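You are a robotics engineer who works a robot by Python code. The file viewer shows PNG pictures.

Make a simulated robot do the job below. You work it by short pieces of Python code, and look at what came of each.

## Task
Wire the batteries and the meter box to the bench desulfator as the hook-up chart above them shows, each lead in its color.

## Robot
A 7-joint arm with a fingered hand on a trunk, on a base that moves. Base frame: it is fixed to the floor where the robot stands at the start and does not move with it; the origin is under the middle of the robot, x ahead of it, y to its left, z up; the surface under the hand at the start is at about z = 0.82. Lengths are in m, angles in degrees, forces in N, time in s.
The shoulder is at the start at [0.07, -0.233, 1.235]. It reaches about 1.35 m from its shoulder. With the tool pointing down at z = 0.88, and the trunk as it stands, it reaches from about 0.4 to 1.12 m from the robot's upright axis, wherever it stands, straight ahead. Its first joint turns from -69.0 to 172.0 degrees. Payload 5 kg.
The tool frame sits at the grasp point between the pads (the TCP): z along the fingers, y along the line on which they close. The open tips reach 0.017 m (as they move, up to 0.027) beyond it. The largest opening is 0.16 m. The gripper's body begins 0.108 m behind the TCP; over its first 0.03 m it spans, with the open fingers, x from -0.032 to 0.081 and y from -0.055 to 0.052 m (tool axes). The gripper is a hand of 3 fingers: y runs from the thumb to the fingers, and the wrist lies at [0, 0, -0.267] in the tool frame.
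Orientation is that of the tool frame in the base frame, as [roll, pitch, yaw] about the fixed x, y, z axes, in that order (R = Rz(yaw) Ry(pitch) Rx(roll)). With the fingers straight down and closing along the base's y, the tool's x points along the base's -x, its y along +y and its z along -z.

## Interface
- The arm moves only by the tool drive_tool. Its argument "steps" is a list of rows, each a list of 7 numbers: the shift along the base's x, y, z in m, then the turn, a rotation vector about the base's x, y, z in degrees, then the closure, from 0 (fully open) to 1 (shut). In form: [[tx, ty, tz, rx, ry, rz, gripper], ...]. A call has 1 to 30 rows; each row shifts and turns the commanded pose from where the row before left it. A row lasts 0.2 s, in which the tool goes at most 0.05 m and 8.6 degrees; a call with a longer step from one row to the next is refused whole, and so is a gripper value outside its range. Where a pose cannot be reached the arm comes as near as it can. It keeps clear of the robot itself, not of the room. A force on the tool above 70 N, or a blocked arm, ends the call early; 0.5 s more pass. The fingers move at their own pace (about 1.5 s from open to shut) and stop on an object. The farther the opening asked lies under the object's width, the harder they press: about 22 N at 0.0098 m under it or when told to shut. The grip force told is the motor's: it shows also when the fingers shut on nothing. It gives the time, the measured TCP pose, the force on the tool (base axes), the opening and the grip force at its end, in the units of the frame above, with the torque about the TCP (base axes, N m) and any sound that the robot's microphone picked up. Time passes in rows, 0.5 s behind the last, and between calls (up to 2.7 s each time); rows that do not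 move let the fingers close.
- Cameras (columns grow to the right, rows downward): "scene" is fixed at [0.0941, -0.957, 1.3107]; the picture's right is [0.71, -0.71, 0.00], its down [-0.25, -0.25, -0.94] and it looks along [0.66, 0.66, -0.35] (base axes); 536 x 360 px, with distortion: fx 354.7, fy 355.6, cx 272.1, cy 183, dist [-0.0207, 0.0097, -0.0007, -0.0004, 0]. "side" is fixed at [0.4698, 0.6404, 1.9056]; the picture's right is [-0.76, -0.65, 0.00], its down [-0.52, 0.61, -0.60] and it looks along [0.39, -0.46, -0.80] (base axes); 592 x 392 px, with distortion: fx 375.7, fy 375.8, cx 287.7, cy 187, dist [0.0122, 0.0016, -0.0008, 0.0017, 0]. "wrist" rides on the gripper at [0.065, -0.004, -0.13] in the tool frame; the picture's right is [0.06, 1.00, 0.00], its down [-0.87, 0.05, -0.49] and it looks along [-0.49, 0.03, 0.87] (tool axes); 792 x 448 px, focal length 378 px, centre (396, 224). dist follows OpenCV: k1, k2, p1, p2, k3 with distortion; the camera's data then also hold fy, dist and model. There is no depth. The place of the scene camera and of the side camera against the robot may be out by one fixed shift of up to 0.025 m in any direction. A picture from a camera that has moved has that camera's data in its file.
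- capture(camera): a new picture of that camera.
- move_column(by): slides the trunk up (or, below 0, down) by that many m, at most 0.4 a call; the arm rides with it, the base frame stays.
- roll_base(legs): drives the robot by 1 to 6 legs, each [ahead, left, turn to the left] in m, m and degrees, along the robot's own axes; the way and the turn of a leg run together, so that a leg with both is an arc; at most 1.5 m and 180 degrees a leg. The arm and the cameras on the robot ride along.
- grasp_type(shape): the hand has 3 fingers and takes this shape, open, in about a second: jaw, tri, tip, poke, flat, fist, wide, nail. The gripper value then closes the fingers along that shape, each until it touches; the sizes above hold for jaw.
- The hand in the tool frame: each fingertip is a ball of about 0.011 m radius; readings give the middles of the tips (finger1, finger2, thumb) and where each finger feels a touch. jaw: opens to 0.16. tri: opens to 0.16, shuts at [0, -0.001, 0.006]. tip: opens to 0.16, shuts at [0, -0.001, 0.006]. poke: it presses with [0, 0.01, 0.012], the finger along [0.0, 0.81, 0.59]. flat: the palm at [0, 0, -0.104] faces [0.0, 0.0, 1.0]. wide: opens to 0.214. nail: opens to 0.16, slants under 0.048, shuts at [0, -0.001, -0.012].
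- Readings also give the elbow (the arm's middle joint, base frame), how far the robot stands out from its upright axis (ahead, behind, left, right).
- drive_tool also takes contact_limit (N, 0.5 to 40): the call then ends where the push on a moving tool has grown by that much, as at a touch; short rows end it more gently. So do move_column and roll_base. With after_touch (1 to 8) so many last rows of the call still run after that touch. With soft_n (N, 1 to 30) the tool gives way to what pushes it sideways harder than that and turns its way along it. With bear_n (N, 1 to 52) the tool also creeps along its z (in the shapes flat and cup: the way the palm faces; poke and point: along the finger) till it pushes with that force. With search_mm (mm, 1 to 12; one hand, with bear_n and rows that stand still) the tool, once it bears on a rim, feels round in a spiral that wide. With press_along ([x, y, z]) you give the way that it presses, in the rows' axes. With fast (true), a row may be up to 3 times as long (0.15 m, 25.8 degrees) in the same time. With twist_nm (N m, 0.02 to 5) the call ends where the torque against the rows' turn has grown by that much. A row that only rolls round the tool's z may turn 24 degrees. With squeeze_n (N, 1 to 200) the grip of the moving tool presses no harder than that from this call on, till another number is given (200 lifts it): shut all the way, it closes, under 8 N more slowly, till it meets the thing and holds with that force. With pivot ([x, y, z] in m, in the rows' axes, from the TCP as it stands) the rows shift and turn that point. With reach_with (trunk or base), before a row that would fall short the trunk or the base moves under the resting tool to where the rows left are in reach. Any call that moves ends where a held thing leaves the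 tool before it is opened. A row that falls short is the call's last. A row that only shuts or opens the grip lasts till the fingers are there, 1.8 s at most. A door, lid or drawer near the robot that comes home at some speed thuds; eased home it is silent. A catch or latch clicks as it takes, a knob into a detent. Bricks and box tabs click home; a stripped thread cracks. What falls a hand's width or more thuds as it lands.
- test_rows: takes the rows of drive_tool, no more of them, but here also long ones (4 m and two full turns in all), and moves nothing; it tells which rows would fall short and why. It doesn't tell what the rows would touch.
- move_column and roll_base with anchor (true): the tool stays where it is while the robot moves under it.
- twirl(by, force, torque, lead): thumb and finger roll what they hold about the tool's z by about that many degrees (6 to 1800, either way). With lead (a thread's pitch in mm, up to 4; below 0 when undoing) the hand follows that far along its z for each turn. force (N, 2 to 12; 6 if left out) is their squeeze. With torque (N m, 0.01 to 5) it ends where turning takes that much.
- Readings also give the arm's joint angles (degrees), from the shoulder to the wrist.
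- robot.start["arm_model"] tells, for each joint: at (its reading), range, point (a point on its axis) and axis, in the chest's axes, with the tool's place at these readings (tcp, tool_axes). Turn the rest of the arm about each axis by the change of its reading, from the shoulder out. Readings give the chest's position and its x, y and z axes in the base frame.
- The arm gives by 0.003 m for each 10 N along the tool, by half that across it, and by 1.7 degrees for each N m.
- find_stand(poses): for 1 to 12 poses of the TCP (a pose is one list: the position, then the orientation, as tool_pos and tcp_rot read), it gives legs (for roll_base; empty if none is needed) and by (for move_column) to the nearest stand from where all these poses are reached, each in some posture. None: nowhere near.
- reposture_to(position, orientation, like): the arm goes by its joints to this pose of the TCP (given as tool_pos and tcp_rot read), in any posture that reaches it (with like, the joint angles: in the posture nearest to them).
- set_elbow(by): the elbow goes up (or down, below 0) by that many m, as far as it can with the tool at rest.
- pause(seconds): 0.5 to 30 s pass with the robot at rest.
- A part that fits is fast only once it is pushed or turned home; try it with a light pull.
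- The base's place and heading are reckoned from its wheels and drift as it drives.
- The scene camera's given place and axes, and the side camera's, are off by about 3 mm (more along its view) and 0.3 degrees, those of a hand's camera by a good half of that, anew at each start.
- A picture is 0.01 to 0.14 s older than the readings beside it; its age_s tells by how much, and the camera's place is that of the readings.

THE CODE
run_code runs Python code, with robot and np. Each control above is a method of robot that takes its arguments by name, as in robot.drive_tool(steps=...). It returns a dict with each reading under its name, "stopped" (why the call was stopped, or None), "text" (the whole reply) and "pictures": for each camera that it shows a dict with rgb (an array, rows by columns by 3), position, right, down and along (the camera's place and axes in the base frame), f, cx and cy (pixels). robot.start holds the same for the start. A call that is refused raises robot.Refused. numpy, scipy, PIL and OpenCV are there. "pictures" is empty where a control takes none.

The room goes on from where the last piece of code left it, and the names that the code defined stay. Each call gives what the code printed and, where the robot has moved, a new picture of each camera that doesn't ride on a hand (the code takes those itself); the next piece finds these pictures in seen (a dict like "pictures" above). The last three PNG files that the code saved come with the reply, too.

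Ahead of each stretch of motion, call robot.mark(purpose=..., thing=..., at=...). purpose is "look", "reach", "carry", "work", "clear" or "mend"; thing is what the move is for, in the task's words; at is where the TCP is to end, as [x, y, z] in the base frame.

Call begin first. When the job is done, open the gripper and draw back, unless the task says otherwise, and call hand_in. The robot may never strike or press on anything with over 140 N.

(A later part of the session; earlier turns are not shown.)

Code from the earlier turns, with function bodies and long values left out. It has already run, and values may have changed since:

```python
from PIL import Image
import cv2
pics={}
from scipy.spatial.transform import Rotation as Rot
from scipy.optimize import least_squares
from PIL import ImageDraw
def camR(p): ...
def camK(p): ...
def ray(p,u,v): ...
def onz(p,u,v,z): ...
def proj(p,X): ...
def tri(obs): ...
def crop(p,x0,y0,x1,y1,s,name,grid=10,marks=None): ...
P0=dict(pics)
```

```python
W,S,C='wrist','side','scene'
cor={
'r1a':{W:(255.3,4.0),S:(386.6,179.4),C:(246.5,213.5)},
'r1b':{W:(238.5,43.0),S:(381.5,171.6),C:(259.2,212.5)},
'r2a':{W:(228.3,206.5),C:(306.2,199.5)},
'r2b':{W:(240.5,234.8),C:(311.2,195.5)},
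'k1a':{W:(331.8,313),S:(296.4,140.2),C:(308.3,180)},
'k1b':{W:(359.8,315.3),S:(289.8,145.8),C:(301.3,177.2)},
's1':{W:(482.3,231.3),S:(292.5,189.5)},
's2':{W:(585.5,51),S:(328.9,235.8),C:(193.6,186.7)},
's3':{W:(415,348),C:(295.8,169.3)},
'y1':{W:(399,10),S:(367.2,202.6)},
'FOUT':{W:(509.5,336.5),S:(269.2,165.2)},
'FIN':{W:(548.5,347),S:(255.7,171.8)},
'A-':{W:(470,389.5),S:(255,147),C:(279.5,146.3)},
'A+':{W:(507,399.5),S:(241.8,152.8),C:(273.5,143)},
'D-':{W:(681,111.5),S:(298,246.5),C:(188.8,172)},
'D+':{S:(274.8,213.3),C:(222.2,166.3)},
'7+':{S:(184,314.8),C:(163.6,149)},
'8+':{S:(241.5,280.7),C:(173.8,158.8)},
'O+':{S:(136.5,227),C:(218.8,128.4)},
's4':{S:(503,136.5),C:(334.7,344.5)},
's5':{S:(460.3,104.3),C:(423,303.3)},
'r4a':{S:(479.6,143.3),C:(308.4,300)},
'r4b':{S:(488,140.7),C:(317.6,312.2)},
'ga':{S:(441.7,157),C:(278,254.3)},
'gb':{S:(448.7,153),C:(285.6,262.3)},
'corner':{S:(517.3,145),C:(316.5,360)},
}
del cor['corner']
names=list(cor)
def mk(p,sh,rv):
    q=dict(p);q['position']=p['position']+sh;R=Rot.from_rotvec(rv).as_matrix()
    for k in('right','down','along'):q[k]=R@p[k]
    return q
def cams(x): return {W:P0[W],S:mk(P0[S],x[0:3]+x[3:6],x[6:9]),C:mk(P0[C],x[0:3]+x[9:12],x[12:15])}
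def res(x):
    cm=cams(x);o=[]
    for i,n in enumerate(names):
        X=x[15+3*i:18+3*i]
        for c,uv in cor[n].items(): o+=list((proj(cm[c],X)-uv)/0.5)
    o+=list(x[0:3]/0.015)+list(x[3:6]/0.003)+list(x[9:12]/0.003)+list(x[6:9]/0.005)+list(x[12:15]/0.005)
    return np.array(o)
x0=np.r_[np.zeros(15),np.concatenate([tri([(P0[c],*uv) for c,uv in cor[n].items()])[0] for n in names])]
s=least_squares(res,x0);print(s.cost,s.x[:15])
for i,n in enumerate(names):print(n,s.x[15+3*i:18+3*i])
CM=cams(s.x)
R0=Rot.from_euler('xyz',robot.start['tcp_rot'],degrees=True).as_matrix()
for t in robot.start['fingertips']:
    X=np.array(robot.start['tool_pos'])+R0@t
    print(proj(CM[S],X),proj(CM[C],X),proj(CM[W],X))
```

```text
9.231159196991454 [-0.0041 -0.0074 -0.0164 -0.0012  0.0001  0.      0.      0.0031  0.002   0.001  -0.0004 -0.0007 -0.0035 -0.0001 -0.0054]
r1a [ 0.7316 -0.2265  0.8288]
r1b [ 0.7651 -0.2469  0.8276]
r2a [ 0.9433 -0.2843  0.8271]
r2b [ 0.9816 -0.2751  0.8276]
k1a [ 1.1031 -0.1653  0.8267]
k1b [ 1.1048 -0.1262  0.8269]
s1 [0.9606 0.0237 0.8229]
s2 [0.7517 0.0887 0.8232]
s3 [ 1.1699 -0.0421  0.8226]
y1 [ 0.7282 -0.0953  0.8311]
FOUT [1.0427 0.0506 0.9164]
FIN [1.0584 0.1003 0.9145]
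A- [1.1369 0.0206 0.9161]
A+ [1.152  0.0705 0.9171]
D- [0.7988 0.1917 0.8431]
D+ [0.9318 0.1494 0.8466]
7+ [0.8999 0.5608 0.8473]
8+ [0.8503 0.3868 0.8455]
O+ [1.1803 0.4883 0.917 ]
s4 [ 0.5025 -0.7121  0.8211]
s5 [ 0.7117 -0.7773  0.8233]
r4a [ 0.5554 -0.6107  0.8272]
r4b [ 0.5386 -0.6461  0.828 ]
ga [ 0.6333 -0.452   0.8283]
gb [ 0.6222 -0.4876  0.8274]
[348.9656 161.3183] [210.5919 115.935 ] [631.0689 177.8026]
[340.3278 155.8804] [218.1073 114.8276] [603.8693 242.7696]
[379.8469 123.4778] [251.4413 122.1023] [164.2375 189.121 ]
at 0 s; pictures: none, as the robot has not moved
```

```python
ang=np.arctan2(-0.0421-0.0887,1.1699-0.7517);print(np.degrees(ang))
U=np.array([np.cos(ang),np.sin(ang),0]);V=np.array([-np.sin(ang),np.cos(ang),0]);Z=np.array([0,0,1.])
def uv(X): return np.array([X@U,X@V,X[2]])
def fromuv(a): return a[0]*U+a[1]*V+a[2]*Z
sp=lambda x,y:(110+x/6-.5,120+y/6-.5)
sk={'O+':(164,646),'O-':(248,606),'M+':(336,567),'M-':(419,527),'I+':(500,487),'I-':(579,451),
'V+':(619,278),'V-':(703,240),'A+':(794,200),'A-':(873,165),'SIN':(695,398),'SOUT':(783,357),'FIN':(877,314),'FOUT':(958,274)}
sb={'7+':(447,1172),'7-':(510,766),'8+':(792,967),'8-':(822,601),'D+':(992,563),'D-':(1131,762)}
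SK={}
for n,p in sk.items(): SK[n]=onz(CM[S],*sp(*p),0.916)
for n,p in sb.items(): SK[n]=onz(CM[S],*sp(*p),0.8455)
for n in SK: print(n,SK[n],uv(SK[n]))
chart=[('D+','FIN','red'),('FOUT','SIN','red'),('SOUT','A+','red'),('A-','I+','red'),('I-','D-','black'),('O+','7+','yellow'),('7-','8+','yellow'),('8-','O-','black'),('M+','V+','green'),('M-','V-','blue')]
for a,b,c in chart: print(a,b,c,round(np.linalg.norm(SK[a]-SK[b]),3))
def topdown(p,z,u0,u1,v0,v1,res):
    us=np.arange(u1,u0,-res);vs=np.arange(v1,v0,-res)
    VV,UU=np.meshgrid(vs,us);X=UU[...,None]*U+VV[...,None]*V+z*Z
    q=proj(p,X.reshape(-1,3)).reshape(*UU.shape,2).astype(np.float32)
    im=Image.fromarray(cv2.remap(p['rgb'],q[...,0],q[...,1],cv2.INTER_CUBIC))
    d=ImageDraw.Draw(im)
    for u in np.arange(np.ceil(u0/.05)*.05,u1,.05): d.text((2,(u1-u)/res-5),'-%.2f'%u,fill=(0,255,255))
    for v in np.arange(np.ceil(v0/.05)*.05,v1,.05): d.text(((v1-v)/res-2,2),'|%.2f'%v,fill=(0,255,255))
    return im
topdown(CM[S],0.826,0.62,1.22,-0.6,0.92,0.001).save('a.png')
topdown(CM[C],0.826,0.62,1.22,-0.6,0.4,0.0007).save('b.png')
topdown(CM[W],0.826,0.62,1.22,-0.3,0.5,0.0006).save('c.png')
for nm,px,z in [('box back-left top',(14,440),.895),('box front-left',(135,772),.895),('box front right',(675,518),.895),('meter FR',(1052,328),.895),('meter FL',(690,505),.895),('meter panel back L',(535,255),.895),('meter panel back R',(876,110),.895)]:
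    print(nm,uv(onz(CM[S],*sp(*px),z)))
print(uv(tri([(CM[S],*sp(1052,328)),(CM[C],150+917/9-.5,110+437/9-.5),(CM[W],1002/2-.5,573/2-.5)])[0]))
print(uv(tri([(CM[S],*sp(507,163)),(CM[C],150+1090/9-.5,110+133/9-.5)])[0]))
print('chart screws',uv(tri([(CM[S],10+1428/6-.5,636/6-.5),(CM[C],150+1408/9-.5,110+116/9-.5)])[0]))
```

```text
-17.368065424947687
O+ [1.1807 0.4875 0.916 ] [0.9813 0.8177 0.916 ]
O- [1.168  0.4459 0.916 ] [0.9817 0.7742 0.916 ]
M+ [1.153  0.4022 0.916 ] [0.9804 0.7281 0.916 ]
M- [1.1401 0.3587 0.916 ] [0.981  0.6827 0.916 ]
I+ [1.1276 0.3148 0.916 ] [0.9822 0.637  0.916 ]
I- [1.1136 0.2721 0.916 ] [0.9816 0.5921 0.916 ]
V+ [1.1861 0.1767 0.916 ] [1.0793 0.5228 0.916 ]
V- [1.1708 0.1263 0.916 ] [1.0797 0.47   0.916 ]
A+ [1.153  0.0707 0.916 ] [1.0793 0.4117 0.916 ]
A- [1.1373 0.0211 0.916 ] [1.0792 0.3596 0.916 ]
SIN [1.0925 0.2075 0.916 ] [0.9807 0.5242 0.916 ]
SOUT [1.0763 0.1566 0.916 ] [0.9805 0.4707 0.916 ]
FIN [1.0582 0.101  0.916 ] [0.9798 0.4123 0.916 ]
FOUT [1.0436 0.0502 0.916 ] [0.981  0.3594 0.916 ]
7+ [0.9009 0.5607 0.8455] [0.6924 0.8041 0.8455]
7- [1.0378 0.4039 0.8455] [0.8699 0.6953 0.8455]
8+ [0.8504 0.3867 0.8455] [0.6962 0.623  0.8455]
8- [0.9856 0.2275 0.8455] [0.8728 0.5113 0.8455]
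D+ [0.932  0.1491 0.8455] [0.845  0.4205 0.8455]
D- [0.7962 0.1933 0.8455] [0.7023 0.4221 0.8455]
D+ FIN red 0.152
FOUT SIN red 0.165
SOUT A+ red 0.115
A- I+ red 0.294
I- D- black 0.334
O+ 7+ yellow 0.298
7- 8+ yellow 0.188
8- O- black 0.293
M+ V+ green 0.228
M- V- blue 0.234
box back-left top [1.166 0.846 0.895]
box front-left [0.935  0.8546 0.895 ]
box front right [0.9303 0.564  0.895 ]
meter FR [0.9342 0.3262 0.895 ]
meter FL [0.9336 0.5535 0.895 ]
meter panel back L [1.1386 0.5518 0.895 ]
meter panel back R [1.1358 0.3277 0.895 ]
[0.9334 0.327  0.895 ]
[1.1394 0.5525 0.9702]
chart screws [1.1823 0.3247 1.0129]
at 0 s; pictures: a.png, b.png, c.png
```

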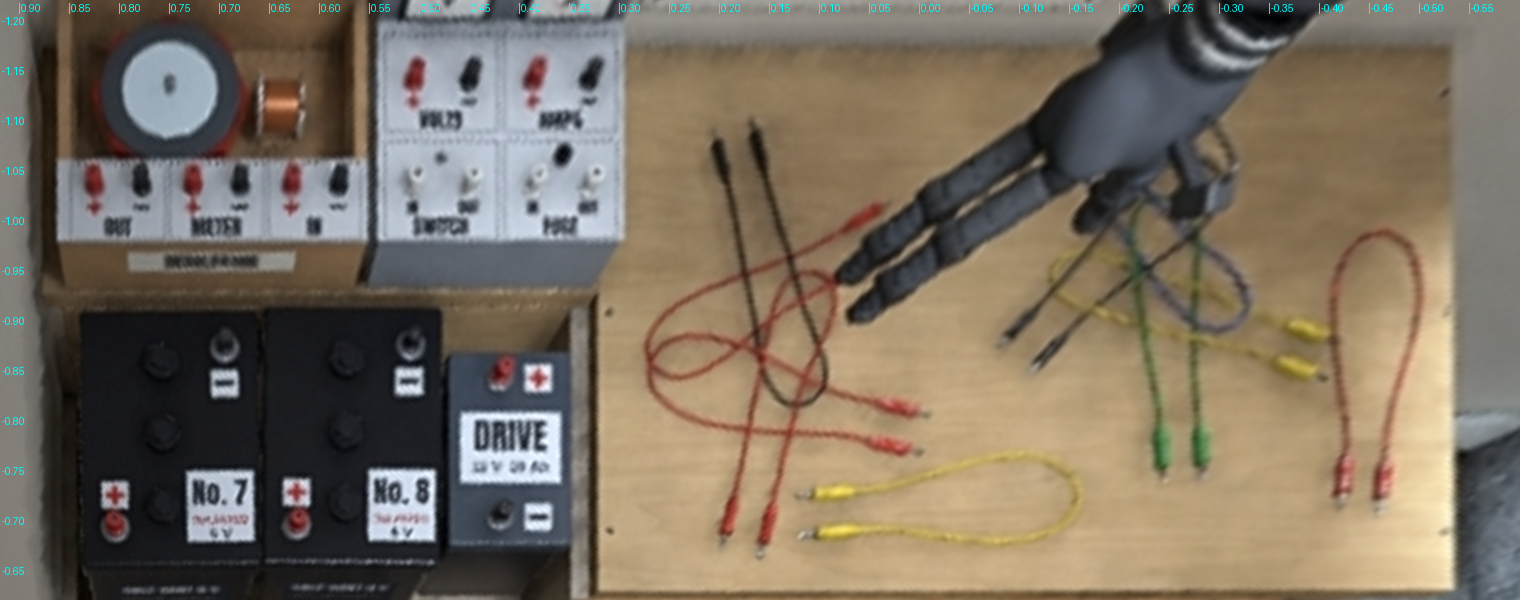

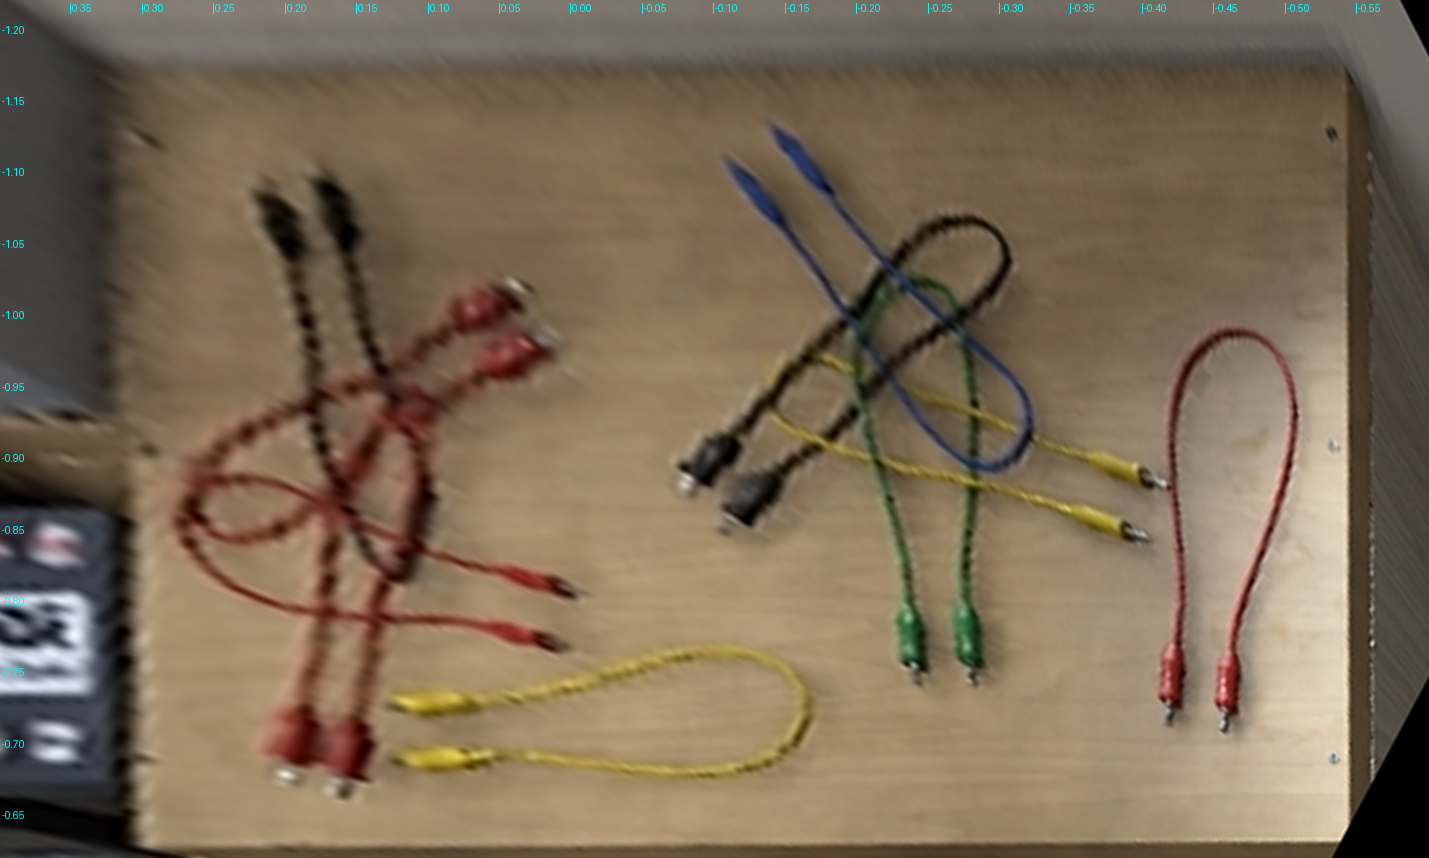

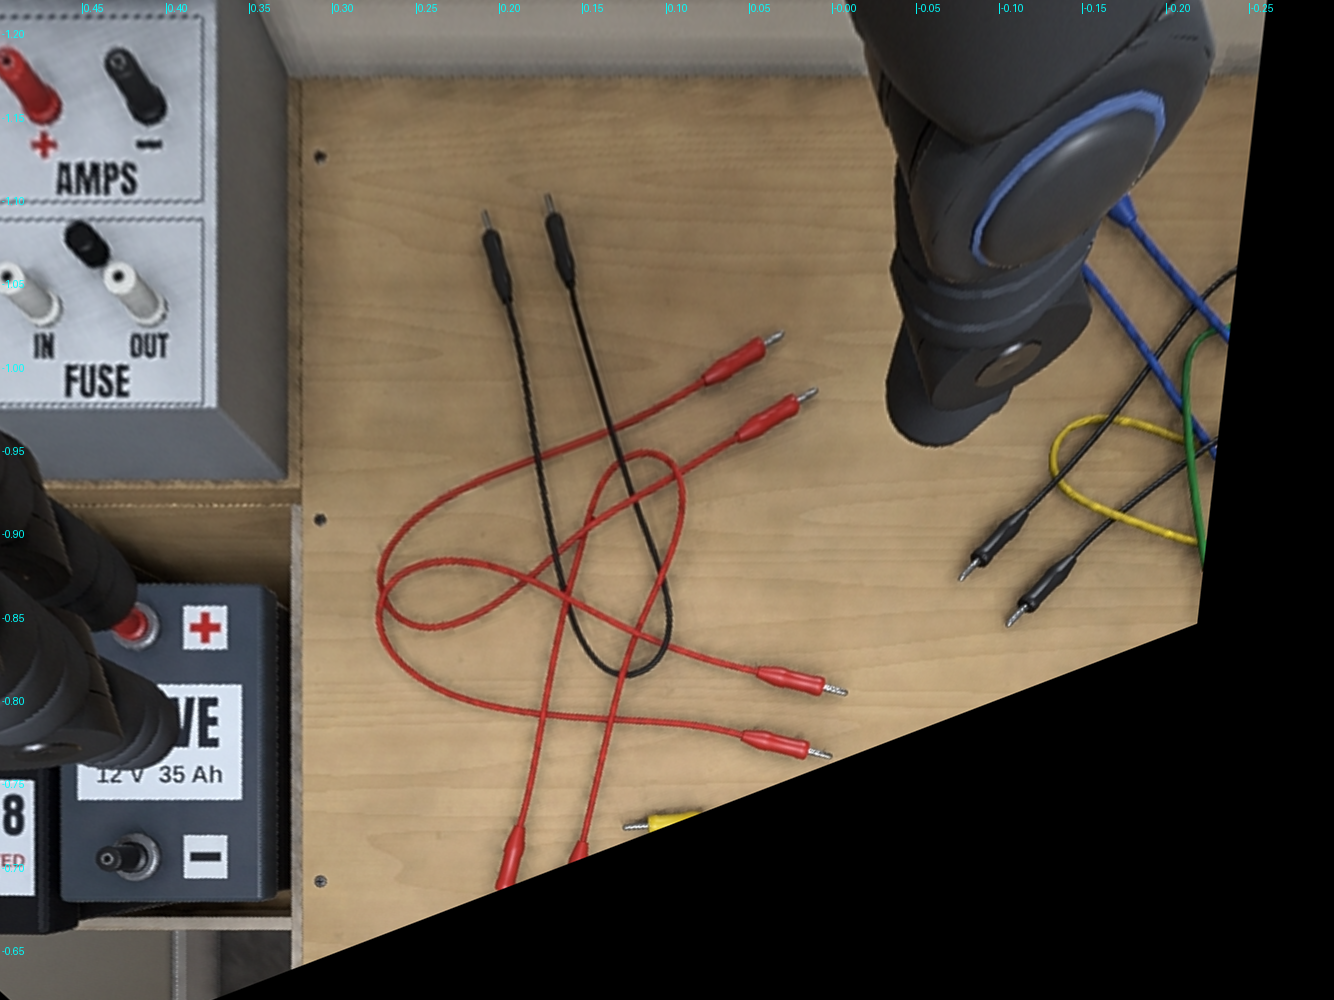

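```python
AM=robot.start['arm_model']
Q0=np.array(AM['at']);JP=np.array(AM['point']);JA=np.array(AM['axis']);JA/=np.linalg.norm(JA,axis=1)[:,None]
LIM=np.array(AM['range']);TCP0=np.array(AM['tcp']);TA=np.array(AM['tool_axes'])
CH=np.array(robot.start['chest axes']);CP=np.array(robot.start['chest position'])
print(CP+CH.T@TCP0, CH.T@TA.T, R0)
def rodr(a,t):
    K=np.array([[0,-a[2],a[1]],[a[2],0,-a[0]],[-a[1],a[0],0]]);return np.eye(3)+np.sin(t)*K+(1-np.cos(t))*K@K
def fk(q,full=False):
    R=np.eye(3);t=np.zeros(3);pts=[];axs=[]
    for i in range(7):
        pts.append(R@JP[i]+t);axs.append(R@JA[i])
        Ri=rodr(JA[i],np.radians(q[i]-Q0[i]));t=t+R@(JP[i]-Ri@JP[i]);R=R@Ri
    if full: return R@TCP0+t,R@TA.T,np.array(pts),np.array(axs)
    return R@TCP0+t,R@TA.T
for q in ([0,0,0,0,0,0,0],[90,0,0,0,0,0,0],[90,0,0,90,0,0,0],[90,0,-90,90,0,0,0],[90,0,-90,90,0,45,0]):
    p,R,pts,axs=fk(q,True);print(q,p,'elbow',pts[3],'wrist',pts[5],'x',R[:,0],'z',R[:,2],'ax6',axs[5])
# walls
for nm,px in [('skirting bottom',(300/3,922/3)),('skirting bottom2',(490/3,868/3)),('doorframe',(285/3,935/3))]:
    print(nm,uv(onz(CM[C],*px,0.0)))
def onu(p,px,u):
    o,r=ray(p,*px);return o+r*(u-o@U)/(r@U)
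print('corner',uv(onu(CM[C],(742/3,50/3),1.183)),uv(onu(CM[S],(10+430/6,1045/6),1.183)),uv(onu(CM[S],(10+0/6,420/6),1.183)))
print('sill',uv(onu(CM[C],(1205/3,290/3),1.183)),uv(tri([(CM[C],1180/3,285/3),(CM[S],1105/3,72/3)])[0]))
print('robot axis',uv(np.zeros(3)),'side cam',uv(CM[S]['position']),'scene cam',uv(CM[C]['position']))
```

```text
[ 0.7911 -0.0873  1.1008] [[-1.      0.0004  0.0038]
 [ 0.0003  1.     -0.0023]
 [-0.0038 -0.0023 -1.    ]] [[-1.      0.     -0.0017]
 [ 0.      1.     -0.    ]
 [ 0.0017 -0.     -1.    ]]
[0, 0, 0, 0, 0, 0, 0] [ 0.0704 -0.2336 -1.3452] elbow [ 0.1043 -0.2312 -0.5599] wrist [ 0.0691 -0.2328 -1.0785] x [ 0.      1.     -0.0031] z [ 0.0047 -0.0031 -0.9999] ax6 [-0.0001 -1.      0.0031]
[90, 0, 0, 0, 0, 0, 0] [ 1.4107 -0.2295  0.008 ] elbow [ 0.6254 -0.2294  0.042 ] wrist [ 1.144  -0.2295  0.0068] x [ 0.0001  1.     -0.003 ] z [ 0.9999 -0.0001  0.0047] ax6 [-0.0001 -1.      0.0029]
[90, 0, 0, 90, 0, 0, 0] [ 0.6593 -0.2271  0.8273] elbow [ 0.6254 -0.2294  0.042 ] wrist [ 0.6606 -0.2279  0.5605] x [ 0.      1.     -0.0028] z [-0.0047  0.0028  0.9999] ax6 [ 0.0001 -1.      0.0028]
[90, 0, -90, 90, 0, 0, 0] [0.6633 0.5933 0.002 ] elbow [ 0.6256 -0.1918  0.0042] wrist [0.6633 0.3266 0.0028] x [ 0.0049 -0.0028 -1.    ] z [ 0.      0.9999 -0.0028] ax6 [-0.0048  0.0028  1.    ]
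[90, 0, -90, 90, 0, 45, 0] [0.4747 0.5152 0.0013] elbow [ 0.6256 -0.1918  0.0042] wrist [0.6633 0.3266 0.0028] x [ 0.0049 -0.0028 -1.    ] z [-0.707   0.7071 -0.0054] ax6 [-0.0048  0.0028  1.    ]
skirting bottom [0.2848 0.8979 0.    ]
skirting bottom2 [0.6203 0.8964 0.    ]
doorframe [0.259  0.8733 0.    ]
corner [1.183  0.8887 1.4484] [1.183  0.891  1.0037] [1.183  0.8884 1.3708]
sill [ 1.183  -0.1608  1.1701] [ 1.1567 -0.1544  1.1761]
robot axis [0. 0. 0.] side cam [0.2544 0.7429 1.8892] scene cam [ 0.3749 -0.8936  1.2936]
at 0 s; pictures: none, as the robot has not moved
```

```python
def hd(deg): return np.cos(np.radians(deg))*U+np.sin(np.radians(deg))*V
def Rtool(az,pitch):
    # az: bench azimuth of tool x (camera side); pitch: tool z from straight down toward az (negative = away)
    h=hd(az);p=np.radians(pitch)
    z=-Z*np.cos(p)+h*np.sin(p);x=h*np.cos(p)+Z*np.sin(p)
    return np.c_[x,np.cross(z,x),z]
SH=np.array([0.0639,-0.2295,0.0015])
def jac(q):
    p,R,pts,axs=fk(q,True);return p,R,np.r_[np.cross(axs,p-pts).T,axs.T],pts
MID=LIM.mean(1);HALF=(LIM[:,1]-LIM[:,0])/2
def ik(p,R,q,it=40,null=True):
    q=np.array(q,float)
    for k in range(it):
        pp,RR,J,_=jac(q)
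        e=np.r_[p-pp,0.3*Rot.from_matrix(R@RR.T).as_rotvec()];J=J*np.array([1,1,1,.3,.3,.3])[:,None]
        Ji=J.T@np.linalg.inv(J@J.T+1e-4*np.eye(6));dq=np.degrees(Ji@e)
        if null and k<it-5:
            n=np.linalg.svd(J)[2][-1];x=(q-MID)/HALF;g=-(x**5)/HALF*1500
            dq+=n*np.clip(n@g,-4,4)
        m=np.abs(dq).max();q=np.clip(q+dq*min(1,25/max(m,1e-9)),LIM[:,0],LIM[:,1])
    pp,RR=fk(q);return q,np.linalg.norm(p-pp)+0.3*np.linalg.norm(Rot.from_matrix(R@RR.T).as_rotvec())
def margin(q): return np.minimum(q-LIM[:,0],LIM[:,1]-q).min()
picks={'K1':(1.07,0.165,14),'R2':(0.97,0.04,-60),'R1':(0.775,0.03,-104),'R3':(0.70,0.19,166),'Y1':(0.725,0.09,92),'K2':(0.895,-0.10,137),'G':(0.77,-0.24,184),'Y2':(0.85,-0.375,-108),'B':(1.10,-0.125,38),'R4':(0.745,-0.42,176),'2nd':(0.87,0.05,-100),'2ndb':(0.77,0.36,-90)}
poses={n:(fromuv([u,v,0.828]),Rtool(a+180,-30)) for n,(u,v,a) in picks.items()}
for n,az in [('O+',40),('M-',30),('V+',30),('A-',30),('FOUT',30),('7+',50),('8-',40),('D-',40)]:
    poses[n]=(SK[n]+[0,0,0.025],Rtool(az,60))
def tochest(p,R,bu,bv,hdg,zc):
    Rb=Rot.from_euler('z',hdg+np.degrees(ang),degrees=True).as_matrix();o=fromuv([bu,bv,zc])
    return Rb.T@(p-o),Rb.T@R
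seeds={'neg':[[50,20,-50,70,50,-60,j] for j in(-90,90)],'pos':[[100,30,-115,80,-60,50,j] for j in(-90,90)]}
import time
for st in [(0.0,0.35,17,1.235),(0.0,0.35,17,1.45),(0.15,0.4,0,1.45),(0.15,0.4,0,1.235)]:
    print(st);t=time.time()
    for n,(p,R) in poses.items():
        pc,Rc=tochest(p,R,*st);o=''
        for b in seeds:
            best=None
            for s_ in seeds[b]:
                q,e=ik(pc,Rc,s_)
                if e<0.002 and(best is None or margin(q)>margin(best)):best=q
            o+=' | %-42s'%('none' if best is None else '%3.0f '%margin(best)+str(np.round(best).astype(int)))
        print('%5s'%n,o)
    print(time.time()-t)
r=robot.test_rows(steps=[[0,0,0.02,0,0,0,0],[0,-0.1,0,0,0,-90,0]]);print(r)
```

```text
116   41 -145  102  -80    8  171]  
   R3  |  13 [ 108   50 -130  100  -71   37 -105]   |  14 [ 109   50 -130  100  -70   37 -105]  
   Y1  |  16 [ 44  80 -49 110 -68  14 -47]          |  26 [ 87  82 -98 111 -58  17 -44]         
   K2  | none                                       | none                                      
    G  | none                                       | none                                      
   Y2  | none                                       | none                                      
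    B  |  15 [  54   22   35   55   62 -100  149]   |  32 [ 86  65 -98  58 -52  18 -22]         
   R4  | none                                       | none                                      
  2nd  | none                                       |   4 [ 111   36 -143   88  -80   10  160]  
 2ndb  | none                                       | none                                      
   O+  |  21 [ 43  -2 -27  81 -19 -59 120]          |  27 [  96   14 -114   81  -23  -31 -145]  
   M-  |  30 [  94   25 -108   93  -30  -43 -142]   |  32 [  96   25 -111   93  -29  -42 -140]  
   V+  |  27 [ 36   4  -2  90 -32 -63 116]          |  36 [ 39  13 -12  89 -37 -58 133]         
   A-  |  27 [ 35   5  17  93 -57 -63 122]          |  22 [ 36  29 -11  94 -51 -47 150]         
 FOUT  |  18 [ 28  15   7 107 -66 -59 148]          |  12 [ 30  31  -9 108 -57 -51 160]         
   7+  |  23 [ 22   0 -37 111 -13 -67 115]          |  29 [ 27   6 -42 111 -18 -67 127]         
   8-  |  30 [ 20   9  -3 112 -54 -59 137]          |  19 [ 26  27 -22 113 -44 -52 153]         
   D-  |   9 [  8  31 -11 135 -54 -56 162]          |   0 [ 40  60 -63 136 -17 -53 172]         
2.1632750034332275
(0.0, 0.35, 17, 1.45)
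   K1  |  40 [ 58  49 -73  71 -44 -24   9]          |  45 [ 68  50 -93  72 -39 -18  18]         
   R2  |  20 [ 24  26  -4  79 -40 -95  21]          |  14 [  79   44 -111   73  -70  -28  110]  
   R1  | none                                       |   3 [  89   42 -131   88  -78   -5  169]  
   R3  |  18 [  84   47 -120   87  -66   26 -111]   |  19 [  85   47 -122   87  -65   27 -111]  
   Y1  |  26 [ 25  70 -46  98 -58   6 -60]          |  43 [ 63  75 -96 100 -41  12 -53]         
   K2  |   4 [  81   43 -143   37  -59   66 -120]   |   3 [  81   43 -144   38  -58   66 -119]  
    G  | none                                       |   1 [  87   51 -146   53  -71   40 -169]  
   Y2  |  16 [ 18  38  21  64 -30 -99  29]          |  10 [  73   61 -108   53  -74  -13  121]  
    B  |  27 [ 62  19  75  35  57 -61 129]          |  42 [ 68  56 -97  44 -36  23 -23]         
   R4  | none                                       | none                                      
  2nd  | none                                       |   6 [  87   36 -129   73  -78   -3  157]  
 2ndb  | none                                       | none                                      
   O+  |  24 [ 37   1 -36  69  -7 -41 117]          |  27 [ 40   4 -43  69  -8 -40 125]         
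   M-  |  29 [ 29   6 -31  83   1 -48 112]          |  34 [ 33  11 -40  83   0 -48 124]         
   V+  |  33 [ 28  10 -13  79 -17 -43 111]          |  42 [ 33  19 -28  79 -16 -39 128]         
   A-  |  37 [ 23  14   2  84 -32 -41 113]          |  34 [ 28  33 -25  84 -24 -32 138]         
 FOUT  |  37 [ 14  14   2  98 -33 -45 117]          |  27 [ 22  40 -31  99 -19 -37 145]         
   7+  |  30 [ 17   7 -48  97   2 -45 110]          |  36 [ 25  13 -58  97   4 -46 122]         
   8-  |  38 [  9  15 -15  99 -22 -40 115]          |  35 [ 22  34 -43 100 -10 -36 137]         
   D-  |  25 [ -8  27 -19 119 -14 -39 119]          |  25 [ 22  53 -67 119  15 -40 140]         
2.1189515590667725
(0.15, 0.4, 0, 1.45)
   K1  |  23 [ 21   0  10  86 -41 -77 -72]          |  43 [ 68  42 -94  86 -41 -26  17]         
   R2  |  16 [ 20  19 -15  92 -34 -99  13]          |  13 [  84   33 -119   88  -71  -31  119]  
   R1  | none                                       | none                                      
   R3  | none                                       |  20 [  85   37 -122   99  -64   20 -106]  
   Y1  |  24 [ 39  65 -64 107 -60   2 -61]          |  36 [ 64  67 -97 108 -46   6 -56]         
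   K2  |  17 [  85   40 -130   56  -66   46 -122]   |  16 [  85   40 -131   56  -65   47 -121]  
    G  | none                                       |   5 [  91   46 -142   68  -72   28 -166]  
   Y2  |  13 [  18   30   12   76  -29 -102   24]   |  10 [  79   55 -114   68  -74  -19  126]  
    B  |  22 [ 50   1  50  55  62 -83 130]          |  46 [ 70  52 -96  61 -38  13 -25]         
   R4  | none                                       |   0 [  77   47 -131   35  -84   32  169]  
  2nd  | none                                       |   6 [  90   25 -133   88  -76   -7  166]  
 2ndb  | none                                       |   1 [  94   -7 -139   95  -70    6 -171]  
   O+  |  19 [ 32  -4 -56  83  -3 -47 119]          |  21 [ 35  -2 -60  83  -3 -47 125]         
   M-  |  26 [ 24   3 -51  95   7 -53 112]          |  30 [ 30   7 -58  95   6 -53 121]         
   V+  |  29 [ 23   6 -31  92 -16 -47 115]          |  37 [ 29  14 -42  92 -15 -45 128]         
   A-  |  34 [ 18  11 -14  96 -35 -43 118]          |  34 [ 28  28 -37  97 -25 -36 138]         
 FOUT  |  35 [  9  13 -14 109 -34 -46 121]          |  29 [ 24  36 -45 109 -18 -40 143]         
   7+  |  28 [ 13   5 -69 105  12 -48 103]          |  31 [ 22   8 -78 105  14 -49 113]         
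   8-  |  35 [  6  15 -33 109 -20 -42 114]          |  34 [ 23  30 -59 110  -6 -40 132]         
   D-  |  18 [ -9  31 -37 126  -8 -39 114]          |  18 [ 20  47 -77 126  18 -39 125]         
2.2315480709075928
(0.15, 0.4, 0, 1.235)
   K1  |  14 [  29   -6    8  101    6 -101 -116]   |  29 [  89   46 -100   98  -55  -20   33]  
   R2  | none                                       |  11 [ 109   32 -133  101  -73  -14  127]  
   R1  | none                                       | none                                      
   R3  | none                                       |  18 [ 107   40 -126  113  -66   33  -98]  
   Y1  |  17 [ 64  73 -72 120 -67  13 -45]          |  23 [ 84  74 -95 121 -60  14 -44]         
   K2  |   6 [ 108   44 -141   71  -72   52 -118]   |   6 [ 108   44 -141   71  -72   52 -118]  
    G  | none                                       | none                                      
   Y2  | none                                       |   2 [ 110   57 -137   81  -82   -8  131]  
    B  |   5 [  53   -1   57   75  -41 -110 -134]   |  33 [ 87  58 -98  74 -51  13 -19]         
   R4  | none                                       | none                                      
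  2nd  | none                                       |   4 [ 113   24 -141  102  -76    8  168]  
 2ndb  | none                                       |   3 [ 117   -6 -136  109  -67   20 -169]  
   O+  |  13 [ 37 -10 -44  94 -19 -66 125]          |  23 [  96    0 -109   94  -27  -40 -142]  
   M-  |  17 [ 29  -6 -40 106  -1 -73 107]          |  33 [  95   10 -107  105  -36  -50 -134]  
   V+  |  21 [ 31  -2 -17 102 -42 -67 129]          |  25 [ 34   2 -22 102 -44 -64 138]         
   A-  |  20 [ 33  12 -11 106 -64 -55 151]          |  14 [ 36  22 -22 107 -58 -49 158]         
 FOUT  | none                                       |   9 [  92   47 -108  121  -19  -40 -163]  
   7+  |  19 [ 15  -4 -61 120  11 -71  94]          |  24 [ 27   2 -68 120  -2 -72 121]         
   8-  |  21 [ 18  11 -24 123 -57 -60 149]          |  15 [ 27  22 -38 124 -47 -56 157]         
   D-  | none                                       | none                                      
3.013446807861328
{'stopped': None, 'text': 'every row is in reach\nfingertips at the last pose, as now bent (base frame): [[0.885, -0.175, 1.111], [0.885, -0.205, 1.111], [0.703, -0.19, 1.113]]', 'every row is in reach': '', 'fingertips at the last pose, as now bent (base frame)': [[0.885, -0.175, 1.111], [0.885, -0.205, 1.111], [0.703, -0.19, 1.113]], 'pictures': {}}
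at 0 s; pictures: scene, side
```

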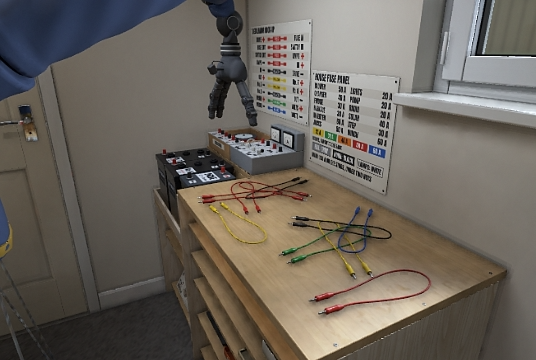

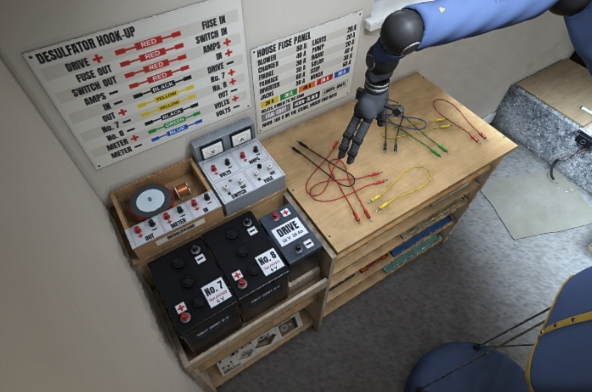

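```python
KK=np.array([[[0,-a[2],a[1]],[a[2],0,-a[0]],[-a[1],a[0],0]] for a in JA]);KK2=KK@KK
def fkv(Q):
    n=len(Q);R=np.tile(np.eye(3),(n,1,1));t=np.zeros((n,3));pts=[];axs=[]
    T=np.radians(Q-Q0)
    for i in range(7):
        pts.append(R@JP[i]+t);axs.append(R@JA[i])
        Ri=np.eye(3)+np.sin(T[:,i])[:,None,None]*KK[i]+(1-np.cos(T[:,i]))[:,None,None]*KK2[i]
        t=t+np.einsum('nij,nj->ni',R,JP[i]-Ri@JP[i]);R=R@Ri
    return R@TCP0+t,R@TA.T,np.stack(pts,1),np.stack(axs,1)
def ikv(p,R,Q,it=45,gain=1.0):
    Q=np.array(Q,float)
    for k in range(it):
        pp,RR,pts,axs=fkv(Q)
        e=np.c_[p-pp,0.3*Rot.from_matrix(R@RR.transpose(0,2,1)).as_rotvec()]
        J=np.concatenate([np.cross(axs,pp[:,None]-pts),0.3*axs],2).transpose(0,2,1)
        Ji=J.transpose(0,2,1)@np.linalg.inv(J@J.transpose(0,2,1)+1e-4*np.eye(6))
        dq=np.degrees(np.einsum('nij,nj->ni',Ji,e))
        if k<it-6 and gain:
            g=np.exp(-(Q-LIM[:,0])/12)-np.exp(-(LIM[:,1]-Q)/12)
            gn=g-np.einsum('nij,nj->ni',Ji@J,g);gn*=25*gain
            dq+=gn/np.maximum(1,np.abs(gn).max(1,keepdims=True)/5)
        Q=np.clip(Q+dq/np.maximum(1,np.abs(dq).max(1,keepdims=True)/25),LIM[:,0],LIM[:,1])
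    pp,RR,pts,_=fkv(Q)
    return Q,np.linalg.norm(p-pp,axis=1)+0.3*np.linalg.norm(Rot.from_matrix(R@RR.transpose(0,2,1)).as_rotvec(),axis=1)
SEEDS=np.array([[j1,j2,j3,80,j5,j6,j7] for (j1,j2,j3,j5,j6) in [(20,20,20,0,-70),(30,40,-30,-40,-60),(60,50,-80,-50,-20),(85,40,-125,-60,10),(85,30,-140,-30,50),(60,15,60,40,-60),(95,10,120,50,0)] for j7 in(-140,-50,50,140)],float)
def sols(p,R,st):
    pc,Rc=tochest(p,R,*st);Q,e=ikv(pc,Rc,SEEDS);Q=Q[e<0.002]
    out=[]
    for q in sorted(Q,key=lambda q:-margin(q)):
        if all(np.abs(q-o).max()>60 for o in out):out.append(q)
    return out
for st in [(0.1,0.3,17,1.52)]:
    print(st)
    for n,(p,R) in poses.items():
        print('%5s'%n,' | '.join('%2.0f '%margin(q)+str(np.round(q).astype(int)) for q in sols(p,R,st)[:3]))
t=time.time()
for st in [(u,v,h,z) for u in(0.0,0.15,0.28) for v in(0.15,0.35) for h in(0,35) for z in(1.4,1.53)]:
    print(st,' '.join('%s:%d'%(n,max([margin(q) for q in sols(p,R,st)]+[-1])) for n,(p,R) in poses.items()))
print(time.time()-t)
```

```text
(0.1, 0.3, 17, 1.52)
   K1 51 [ 62  50 -95  83 -33 -28  22] | 37 [ 20  30 -13  81 -47 -55 -27] | 24 [ 17   1  19  84 -13 -72 -94]
   R2 20 [ 13  27 -15  90  -5 -95   2] | 16 [  78   41 -120   83  -68  -30  125] |  7 [  29  -16   33   82   76  -39 -123]
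   R1  0 [  87  -23  139  101   21   11 -133]
   R3 25 [  76   46 -118   95  -59   17 -102] |  7 [ 87 -16 137  95  63  15 -45]
   Y1 38 [ 26  72 -62 106 -43   0 -56] |  7 [ 85   4 140 104  73 -13  -6]
   K2 24 [  75   55 -120   59  -60   41 -114] |  7 [ 80  23 139  54  77  28 -16]
    G 20 [ 79  15 127  73  61  29 -77] | 13 [  80   61 -131   70  -70   23 -159]
   Y2 29 [  67    6  108   75   48    3 -134] | 15 [   2   33   18   79    5 -100    6] | 15 [  72   66 -116   71  -69  -16  136]
    B 55 [ 57  63 -89  64 -29  10 -18] | 36 [  32   13   59   61  -48  -79 -121] | 31 [ 28  54 -28  59 -53  -9 -45]
   R4 14 [ 74  36 133  53  65  38 -71] |  2 [  76   63 -139   53  -66   37 -170]
  2nd  4 [  80   36 -126   83  -78   -9  168] |  1 [  85  -22  135   90   24   18 -134]
 2ndb  1 [  87    2 -141   84  -69    8 -171]
   O+ 28 [ 40   5 -60  71   3 -40 133] | 22 [  79    3 -125   70   -4  -40 -150]
   M- 37 [ 34  14 -60  84  13 -49 131] | 22 [  79   13 -125   84   -5  -53 -147]
   V+ 43 [ 28  21 -40  85  -3 -40 129] | 16 [  82   26 -129   85    6  -42 -156]
   A- 44 [ 17  27 -23  92 -15 -36 128] |  8 [  83   39 -135   92   16  -36 -164] |  0 [ 91 -23 143  92  22 -59 -72]
 FOUT 40 [  5  21 -14 104 -14 -42 118] |  2 [  84   40 -140  103   24  -46 -170]
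   7+ 34 [ 32  11 -82  92  22 -46 129] |  9 [  76   -2 -138   92   12  -59 -157]
   8- 43 [ 16  30 -51 101   5 -37 127] |  0 [  79   23 -145  100   33  -50 -172]
   D- 27 [ 28  46 -91 117  40 -41 129] | 26 [-20  12 -17 118  -6 -35  97]
(0.0, 0.15, 0, 1.4) K1:35 R2:14 R1:-1 R3:22 Y1:40 K2:10 G:12 Y2:6 B:43 R4:11 2nd:2 2ndb:-1 O+:-1 M-:4 V+:14 A-:27 FOUT:31 7+:5 8-:26 D-:37
(0.0, 0.15, 0, 1.53) K1:30 R2:28 R1:3 R3:22 Y1:42 K2:9 G:12 Y2:14 B:28 R4:2 2nd:8 2ndb:5 O+:-1 M-:-1 V+:10 A-:26 FOUT:31 7+:2 8-:25 D-:40
(0.0, 0.15, 35, 1.4) K1:41 R2:10 R1:7 R3:22 Y1:30 K2:18 G:19 Y2:33 B:52 R4:17 2nd:9 2ndb:-1 O+:31 M-:39 V+:44 A-:44 FOUT:40 7+:36 8-:42 D-:22
(0.0, 0.15, 35, 1.53) K1:50 R2:19 R1:8 R3:27 Y1:40 K2:28 G:16 Y2:33 B:59 R4:11 2nd:11 2ndb:-1 O+:28 M-:37 V+:44 A-:45 FOUT:45 7+:34 8-:45 D-:35
(0.0, 0.35, 0, 1.4) K1:43 R2:19 R1:5 R3:19 Y1:37 K2:3 G:10 Y2:22 B:32 R4:5 2nd:6 2ndb:3 O+:13 M-:23 V+:30 A-:38 FOUT:39 7+:25 8-:39 D-:27
(0.0, 0.35, 0, 1.53) K1:45 R2:36 R1:7 R3:20 Y1:42 K2:-1 G:9 Y2:33 B:-1 R4:-1 2nd:10 2ndb:3 O+:10 M-:21 V+:29 A-:39 FOUT:41 7+:24 8-:40 D-:38
(0.0, 0.35, 35, 1.4) K1:47 R2:17 R1:17 R3:15 Y1:35 K2:11 G:18 Y2:30 B:54 R4:2 2nd:19 2ndb:-1 O+:42 M-:45 V+:45 A-:42 FOUT:35 7+:34 8-:32 D-:14
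(0.0, 0.35, 35, 1.53) K1:56 R2:27 R1:18 R3:24 Y1:45 K2:20 G:11 Y2:30 B:44 R4:10 2nd:21 2ndb:0 O+:43 M-:44 V+:46 A-:47 FOUT:44 7+:46 8-:44 D-:28
(0.15, 0.15, 0, 1.4) K1:36 R2:10 R1:6 R3:26 Y1:27 K2:23 G:11 Y2:6 B:45 R4:19 2nd:-1 2ndb:-1 O+:-1 M-:10 V+:21 A-:33 FOUT:37 7+:6 8-:31 D-:26
(0.15, 0.15, 0, 1.53) K1:43 R2:15 R1:2 R3:25 Y1:38 K2:26 G:15 Y2:9 B:50 R4:19 2nd:-1 2ndb:-1 O+:-1 M-:8 V+:20 A-:34 FOUT:39 7+:5 8-:30 D-:38
(0.15, 0.15, 35, 1.4) K1:38 R2:6 R1:6 R3:25 Y1:14 K2:22 G:25 Y2:26 B:47 R4:24 2nd:3 2ndb:10 O+:32 M-:43 V+:44 A-:34 FOUT:23 7+:35 8-:30 D-:14
(0.15, 0.15, 35, 1.53) K1:49 R2:12 R1:11 R3:31 Y1:26 K2:35 G:19 Y2:30 B:58 R4:20 2nd:3 2ndb:10 O+:31 M-:40 V+:45 A-:43 FOUT:34 7+:32 8-:42 D-:28
(0.15, 0.35, 0, 1.4) K1:42 R2:12 R1:-1 R3:21 Y1:30 K2:17 G:20 Y2:13 B:45 R4:18 2nd:1 2ndb:2 O+:19 M-:29 V+:35 A-:39 FOUT:32 7+:27 8-:32 D-:14
(0.15, 0.35, 0, 1.53) K1:49 R2:22 R1:-1 R3:23 Y1:40 K2:21 G:20 Y2:18 B:50 R4:14 2nd:6 2ndb:-1 O+:18 M-:28 V+:37 A-:42 FOUT:42 7+:27 8-:44 D-:27
(0.15, 0.35, 35, 1.4) K1:37 R2:9 R1:13 R3:19 Y1:20 K2:36 G:23 Y2:23 B:49 R4:22 2nd:13 2ndb:9 O+:42 M-:32 V+:32 A-:29 FOUT:18 7+:27 8-:18 D-:4
(0.15, 0.35, 35, 1.53) K1:47 R2:21 R1:12 R3:29 Y1:31 K2:32 G:16 Y2:30 B:60 R4:7 2nd:13 2ndb:10 O+:45 M-:42 V+:42 A-:38 FOUT:28 7+:39 8-:31 D-:20
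(0.28, 0.15, 0, 1.4) K1:32 R2:9 R1:11 R3:28 Y1:13 K2:25 G:12 Y2:3 B:44 R4:20 2nd:9 2ndb:-1 O+:1 M-:13 V+:26 A-:37 FOUT:27 7+:5 8-:33 D-:19
(0.28, 0.15, 0, 1.53) K1:43 R2:9 R1:10 R3:27 Y1:26 K2:28 G:16 Y2:7 B:51 R4:20 2nd:4 2ndb:-1 O+:0 M-:11 V+:25 A-:40 FOUT:38 7+:5 8-:32 D-:32
(0.28, 0.15, 35, 1.4) K1:25 R2:0 R1:7 R3:14 Y1:3 K2:32 G:21 Y2:18 B:31 R4:29 2nd:7 2ndb:13 O+:35 M-:35 V+:32 A-:21 FOUT:14 7+:28 8-:23 D-:9
(0.28, 0.15, 35, 1.53) K1:35 R2:8 R1:11 R3:27 Y1:16 K2:42 G:27 Y2:26 B:42 R4:28 2nd:11 2ndb:12 O+:31 M-:37 V+:43 A-:32 FOUT:25 7+:27 8-:35 D-:24
(0.28, 0.35, 0, 1.4) K1:36 R2:10 R1:7 R3:22 Y1:16 K2:18 G:19 Y2:10 B:47 R4:24 2nd:-1 2ndb:10 O+:22 M-:33 V+:35 A-:28 FOUT:18 7+:24 8-:21 D-:7
(0.28, 0.35, 0, 1.53) K1:46 R2:17 R1:4 R3:24 Y1:29 K2:23 G:20 Y2:15 B:53 R4:21 2nd:-1 2ndb:9 O+:22 M-:32 V+:42 A-:38 FOUT:29 7+:26 8-:34 D-:21
(0.28, 0.35, 35, 1.4) K1:23 R2:7 R1:9 R3:12 Y1:10 K2:40 G:23 Y2:28 B:41 R4:24 2nd:10 2ndb:10 O+:32 M-:23 V+:19 A-:15 FOUT:6 7+:23 8-:10 D-:0
(0.28, 0.35, 35, 1.53) K1:34 R2:20 R1:8 R3:24 Y1:22 K2:50 G:19 Y2:28 B:53 R4:17 2nd:9 2ndb:11 O+:42 M-:33 V+:30 A-:25 FOUT:19 7+:34 8-:24 D-:16
37.71818685531616
at 0 s; pictures: none, as the robot has not moved
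```

```python
SEEDS=np.array([[j1,j2,j3,80,j5,j6,j7] for (j1,j2,j3,j5,j6) in [(20,20,0,0,-70),(30,40,-30,-40,-60),(60,50,-80,-50,-20),(80,40,-125,-60,10)] for j7 in(-140,-50,50,140)],float)
crit={n:poses[n] for n in ['R2','R1','K2','G','Y2','R4','2nd','2ndb']}
crit['2nd9']=(fromuv([0.85,0.1,.828]),Rtool(90,-30))
crit['2nd11']=(fromuv([0.8,0.1,.828]),Rtool(110,-30))
for n,az in [('O+',20),('O-',10),('FOUT',15),('7+',30),('D-',20),('8+',20)]:
    crit[n]=(SK[n]+[0,0,0.025],Rtool(az,60))
def best(p,R,st): return max([margin(q) for q in sols(p,R,st) if q[2]<60]+[-1])
for st in [(u,v,h,1.52) for u in(0.0,0.1) for v in(0.3,0.42) for h in(35,50,65)]:
    print(st,' '.join('%s:%d'%(n,best(p,R,st)) for n,(p,R) in crit.items()))
```

```text
(0.0, 0.3, 35, 1.52) R2:23 R1:0 K2:25 G:7 Y2:20 R4:5 2nd:8 2ndb:-1 2nd9:8 2nd11:10 O+:36 O-:41 FOUT:42 7+:35 D-:28 8+:31
(0.0, 0.3, 50, 1.52) R2:24 R1:1 K2:41 G:12 Y2:29 R4:32 2nd:10 2ndb:-1 2nd9:10 2nd11:12 O+:46 O-:45 FOUT:37 7+:34 D-:24 8+:31
(0.0, 0.3, 65, 1.52) R2:37 R1:2 K2:35 G:44 Y2:12 R4:14 2nd:11 2ndb:-1 2nd9:11 2nd11:20 O+:47 O-:45 FOUT:34 7+:34 D-:22 8+:29
(0.0, 0.42, 35, 1.52) R2:31 R1:9 K2:12 G:3 Y2:33 R4:-1 2nd:11 2ndb:-1 2nd9:11 2nd11:15 O+:44 O-:45 FOUT:40 7+:38 D-:25 8+:32
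(0.0, 0.42, 50, 1.52) R2:33 R1:11 K2:36 G:12 Y2:31 R4:-1 2nd:15 2ndb:-1 2nd9:15 2nd11:21 O+:48 O-:44 FOUT:36 7+:36 D-:22 8+:27
(0.0, 0.42, 65, 1.52) R2:50 R1:5 K2:24 G:32 Y2:15 R4:-1 2nd:13 2ndb:-1 2nd9:16 2nd11:29 O+:48 O-:43 FOUT:35 7+:31 D-:17 8+:24
(0.1, 0.3, 35, 1.52) R2:19 R1:-1 K2:29 G:12 Y2:23 R4:4 2nd:0 2ndb:6 2nd9:0 2nd11:7 O+:39 O-:42 FOUT:32 7+:28 D-:23 8+:26
(0.1, 0.3, 50, 1.52) R2:22 R1:-1 K2:54 G:24 Y2:22 R4:37 2nd:1 2ndb:9 2nd9:1 2nd11:10 O+:43 O-:36 FOUT:28 7+:26 D-:19 8+:25
(0.1, 0.3, 65, 1.52) R2:38 R1:1 K2:38 G:42 Y2:10 R4:22 2nd:3 2ndb:9 2nd9:4 2nd11:14 O+:42 O-:33 FOUT:25 7+:26 D-:17 8+:24
(0.1, 0.42, 35, 1.52) R2:25 R1:2 K2:27 G:1 Y2:31 R4:7 2nd:9 2ndb:3 2nd9:9 2nd11:14 O+:46 O-:39 FOUT:30 7+:31 D-:19 8+:27
(0.1, 0.42, 50, 1.52) R2:34 R1:5 K2:50 G:21 Y2:22 R4:33 2nd:12 2ndb:4 2nd9:11 2nd11:21 O+:43 O-:36 FOUT:26 7+:31 D-:17 8+:22
(0.1, 0.42, 65, 1.52) R2:45 R1:0 K2:19 G:39 Y2:9 R4:10 2nd:6 2ndb:3 2nd9:11 2nd11:22 O+:40 O-:34 FOUT:25 7+:27 D-:10 8+:19
at 0 s; pictures: none, as the robot has not moved
```

```python
def bq(p,R,st):
    s_=[q for q in sols(p,R,st) if q[2]<60]
    return s_[0] if s_ else None
for st in [(0.05,0.38,50,1.52),(-0.05,0.35,60,1.52)]:
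  for pos in [(0.85,0.08),(0.77,0.36)]:
    for tilt in (30,20):
        o=''
        for az in range(-20,141,20):
            q=bq(fromuv([*pos,.828]),Rtool(az,-tilt),st)
            o+=' %d:%s'%(az,'--' if q is None else '%d(%d,%d)'%(margin(q),q[2],q[6]))
        print(st[:3],pos,tilt,o)
```

```text
(0.05, 0.38, 50) (0.85, 0.08) 30  -20:30(-105,-123) 0:20(-111,-142) 20:14(-118,-157) 40:2(-125,-169) 60:-- 80:8(-96,163) 100:16(-105,149) 120:25(-102,130) 140:35(45,14)
(0.05, 0.38, 50) (0.85, 0.08) 20  -20:38(-82,-116) 0:29(-104,-136) 20:18(-107,-153) 40:2(-112,-169) 60:0(-20,171) 80:15(-30,156) 100:27(-101,141) 120:35(-74,121) 140:36(-103,97)
(0.05, 0.38, 50) (0.77, 0.36) 30  -20:32(-105,-97) 0:23(-112,-114) 20:18(-119,-130) 40:14(-125,-143) 60:13(-129,-155) 80:5(-133,-166) 100:-- 120:5(0,19) 140:15(3,10)
(0.05, 0.38, 50) (0.77, 0.36) 20  -20:33(-104,-93) 0:26(-108,-110) 20:22(-113,-126) 40:18(-118,-141) 60:15(-122,-156) 80:2(-129,-169) 100:1(16,23) 120:13(-116,156) 140:17(-113,135)
(-0.05, 0.35, 60) (0.85, 0.08) 30  -20:36(-105,-123) 0:24(-115,-146) 20:9(-124,-162) 40:-- 60:5(-58,166) 80:14(-85,157) 100:22(-102,144) 120:33(-86,126) 140:43(-95,104)
(-0.05, 0.35, 60) (0.85, 0.08) 20  -20:46(-87,-113) 0:34(-103,-137) 20:15(-106,-156) 40:1(-9,-158) 60:8(4,163) 80:16(-102,155) 100:33(-102,138) 120:42(-86,121) 140:46(-94,100)
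(-0.05, 0.35, 60) (0.77, 0.36) 30  -20:34(-104,-101) 0:23(-112,-121) 20:17(-119,-138) 40:14(-125,-152) 60:7(-130,-164) 80:-- 100:2(-116,169) 120:10(-118,156) 140:18(20,2)
(-0.05, 0.35, 60) (0.77, 0.36) 20  -20:36(-103,-96) 0:28(-106,-116) 20:22(-111,-133) 40:19(-116,-149) 60:7(-123,-164) 80:-- 100:10(-91,161) 120:18(-108,145) 140:23(-105,125)
at 0 s; pictures: none, as the robot has not moved
```

```python
LAST={}
def show(r,keys=('stopped','clock','tool_pos','tcp_rot','ft_force','moment','opening','gripper_force','joint angles')):
    LAST.update(r)
    print(' | '.join('%s: %s'%(k,r.get(k)) for k in keys))
    known=set(robot.start.keys())
    for l in r['text'].split('\n'):
        if l.split(':')[0] not in known: print('   *',l)
def cap(c='wrist'):
    return robot.capture(camera=c)['pictures'][c]
robot.mark(purpose='reach',thing='black lead',at=[0.7956,-0.0926,1.0966])
r=robot.grasp_type(shape='nail');show(r);print(r['fingertips'])
r=robot.move_column(by=0.28,anchor=True);show(r);print(r['chest position'],r['elbow'])
w1=cap()
tgt=fromuv([0.05,0.38,0])[:2];th=np.radians(55)+ang
Vm=np.array([[np.sin(th),-(1-np.cos(th))],[1-np.cos(th),np.sin(th)]])/th
al=np.linalg.solve(Vm,tgt);print(tgt,al)
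r=robot.roll_base(legs=[[float(al[0]),float(al[1]),float(np.degrees(th))]],anchor=True);show(r);print(r['text'])
w2=cap()
Image.fromarray(w2['rgb']).resize((1584,896),Image.LANCZOS).save('a.png')
```

```text
stopped: None | clock: 0.9 | tool_pos: [0.7955, -0.0923, 1.0962] | tcp_rot: [179.9, -0.1, 180.0] | ft_force: [0.0, 0.2, -0.3] | moment: [-0.02, 0.02, -0.01] | opening: 0.1598 | gripper_force: 0.0 | joint angles: [118.8, 24.9, -107.4, 94.0, -83.7, 25.4, 66.6]
[[0.0151, 0.0905, 0.0074], [-0.0151, 0.0898, 0.0073], [0.0, -0.0921, 0.0048]]
stopped: None | clock: 5.5 | tool_pos: [0.7963, -0.0907, 1.0952] | tcp_rot: [179.9, -0.2, 180.0] | ft_force: [-0.1, -0.2, -0.1] | moment: [0.0, 0.02, 0.04] | opening: 0.1598 | gripper_force: 0.1 | joint angles: [101.4, 24.8, -114.3, 95.8, -69.7, 8.2, 70.3]
[0.0073, -0.0049, 1.5121] [0.5854, -0.4361, 1.6004]
[0.1612 0.3477] [0.2695 0.2822]
stopped: None | clock: 10.7 | tool_pos: [0.7918, -0.0987, 1.0955] | tcp_rot: [-179.9, -0.1, 179.7] | ft_force: [0.2, -0.5, 0.0] | moment: [-0.01, 0.0, -0.01] | opening: 0.1599 | gripper_force: 0.0 | joint angles: [110.3, 80.1, -120.9, 125.7, -79.3, -3.8, 66.4]
   * cut short: leg 1
clock: 10.7
tool_pos: [0.7918, -0.0987, 1.0955]
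tcp_rot: [-179.9, -0.1, 179.7]
ft_force: [0.2, -0.5, 0.0]
moment: [-0.01, 0.0, -0.01]
opening: 0.1599
gripper_force: 0.0
shape: nail
fingertips: [[0.0147, 0.0906, 0.0057], [-0.0156, 0.0903, 0.0061], [0.0, -0.0921, 0.0048]]
joint angles: [110.3, 80.1, -120.9, 125.7, -79.3, -3.8, 66.4]
elbow: [0.5927, -0.4656, 1.5437]
trunk travel left (down, up): [-0.908, 0.032]
robot x, y, heading: [0.1195, 0.1894, 21.6]
stands out: [0.591, 0.28, 0.28, 0.88]
chest position: [0.1272, 0.1823, 1.5174]
chest axes: [[0.9286, 0.371, -0.0025], [-0.371, 0.9286, 0.006], [0.0045, -0.0047, 1.0]]
cut short: leg 1
at 11 s; pictures: scene, side, a.png
```

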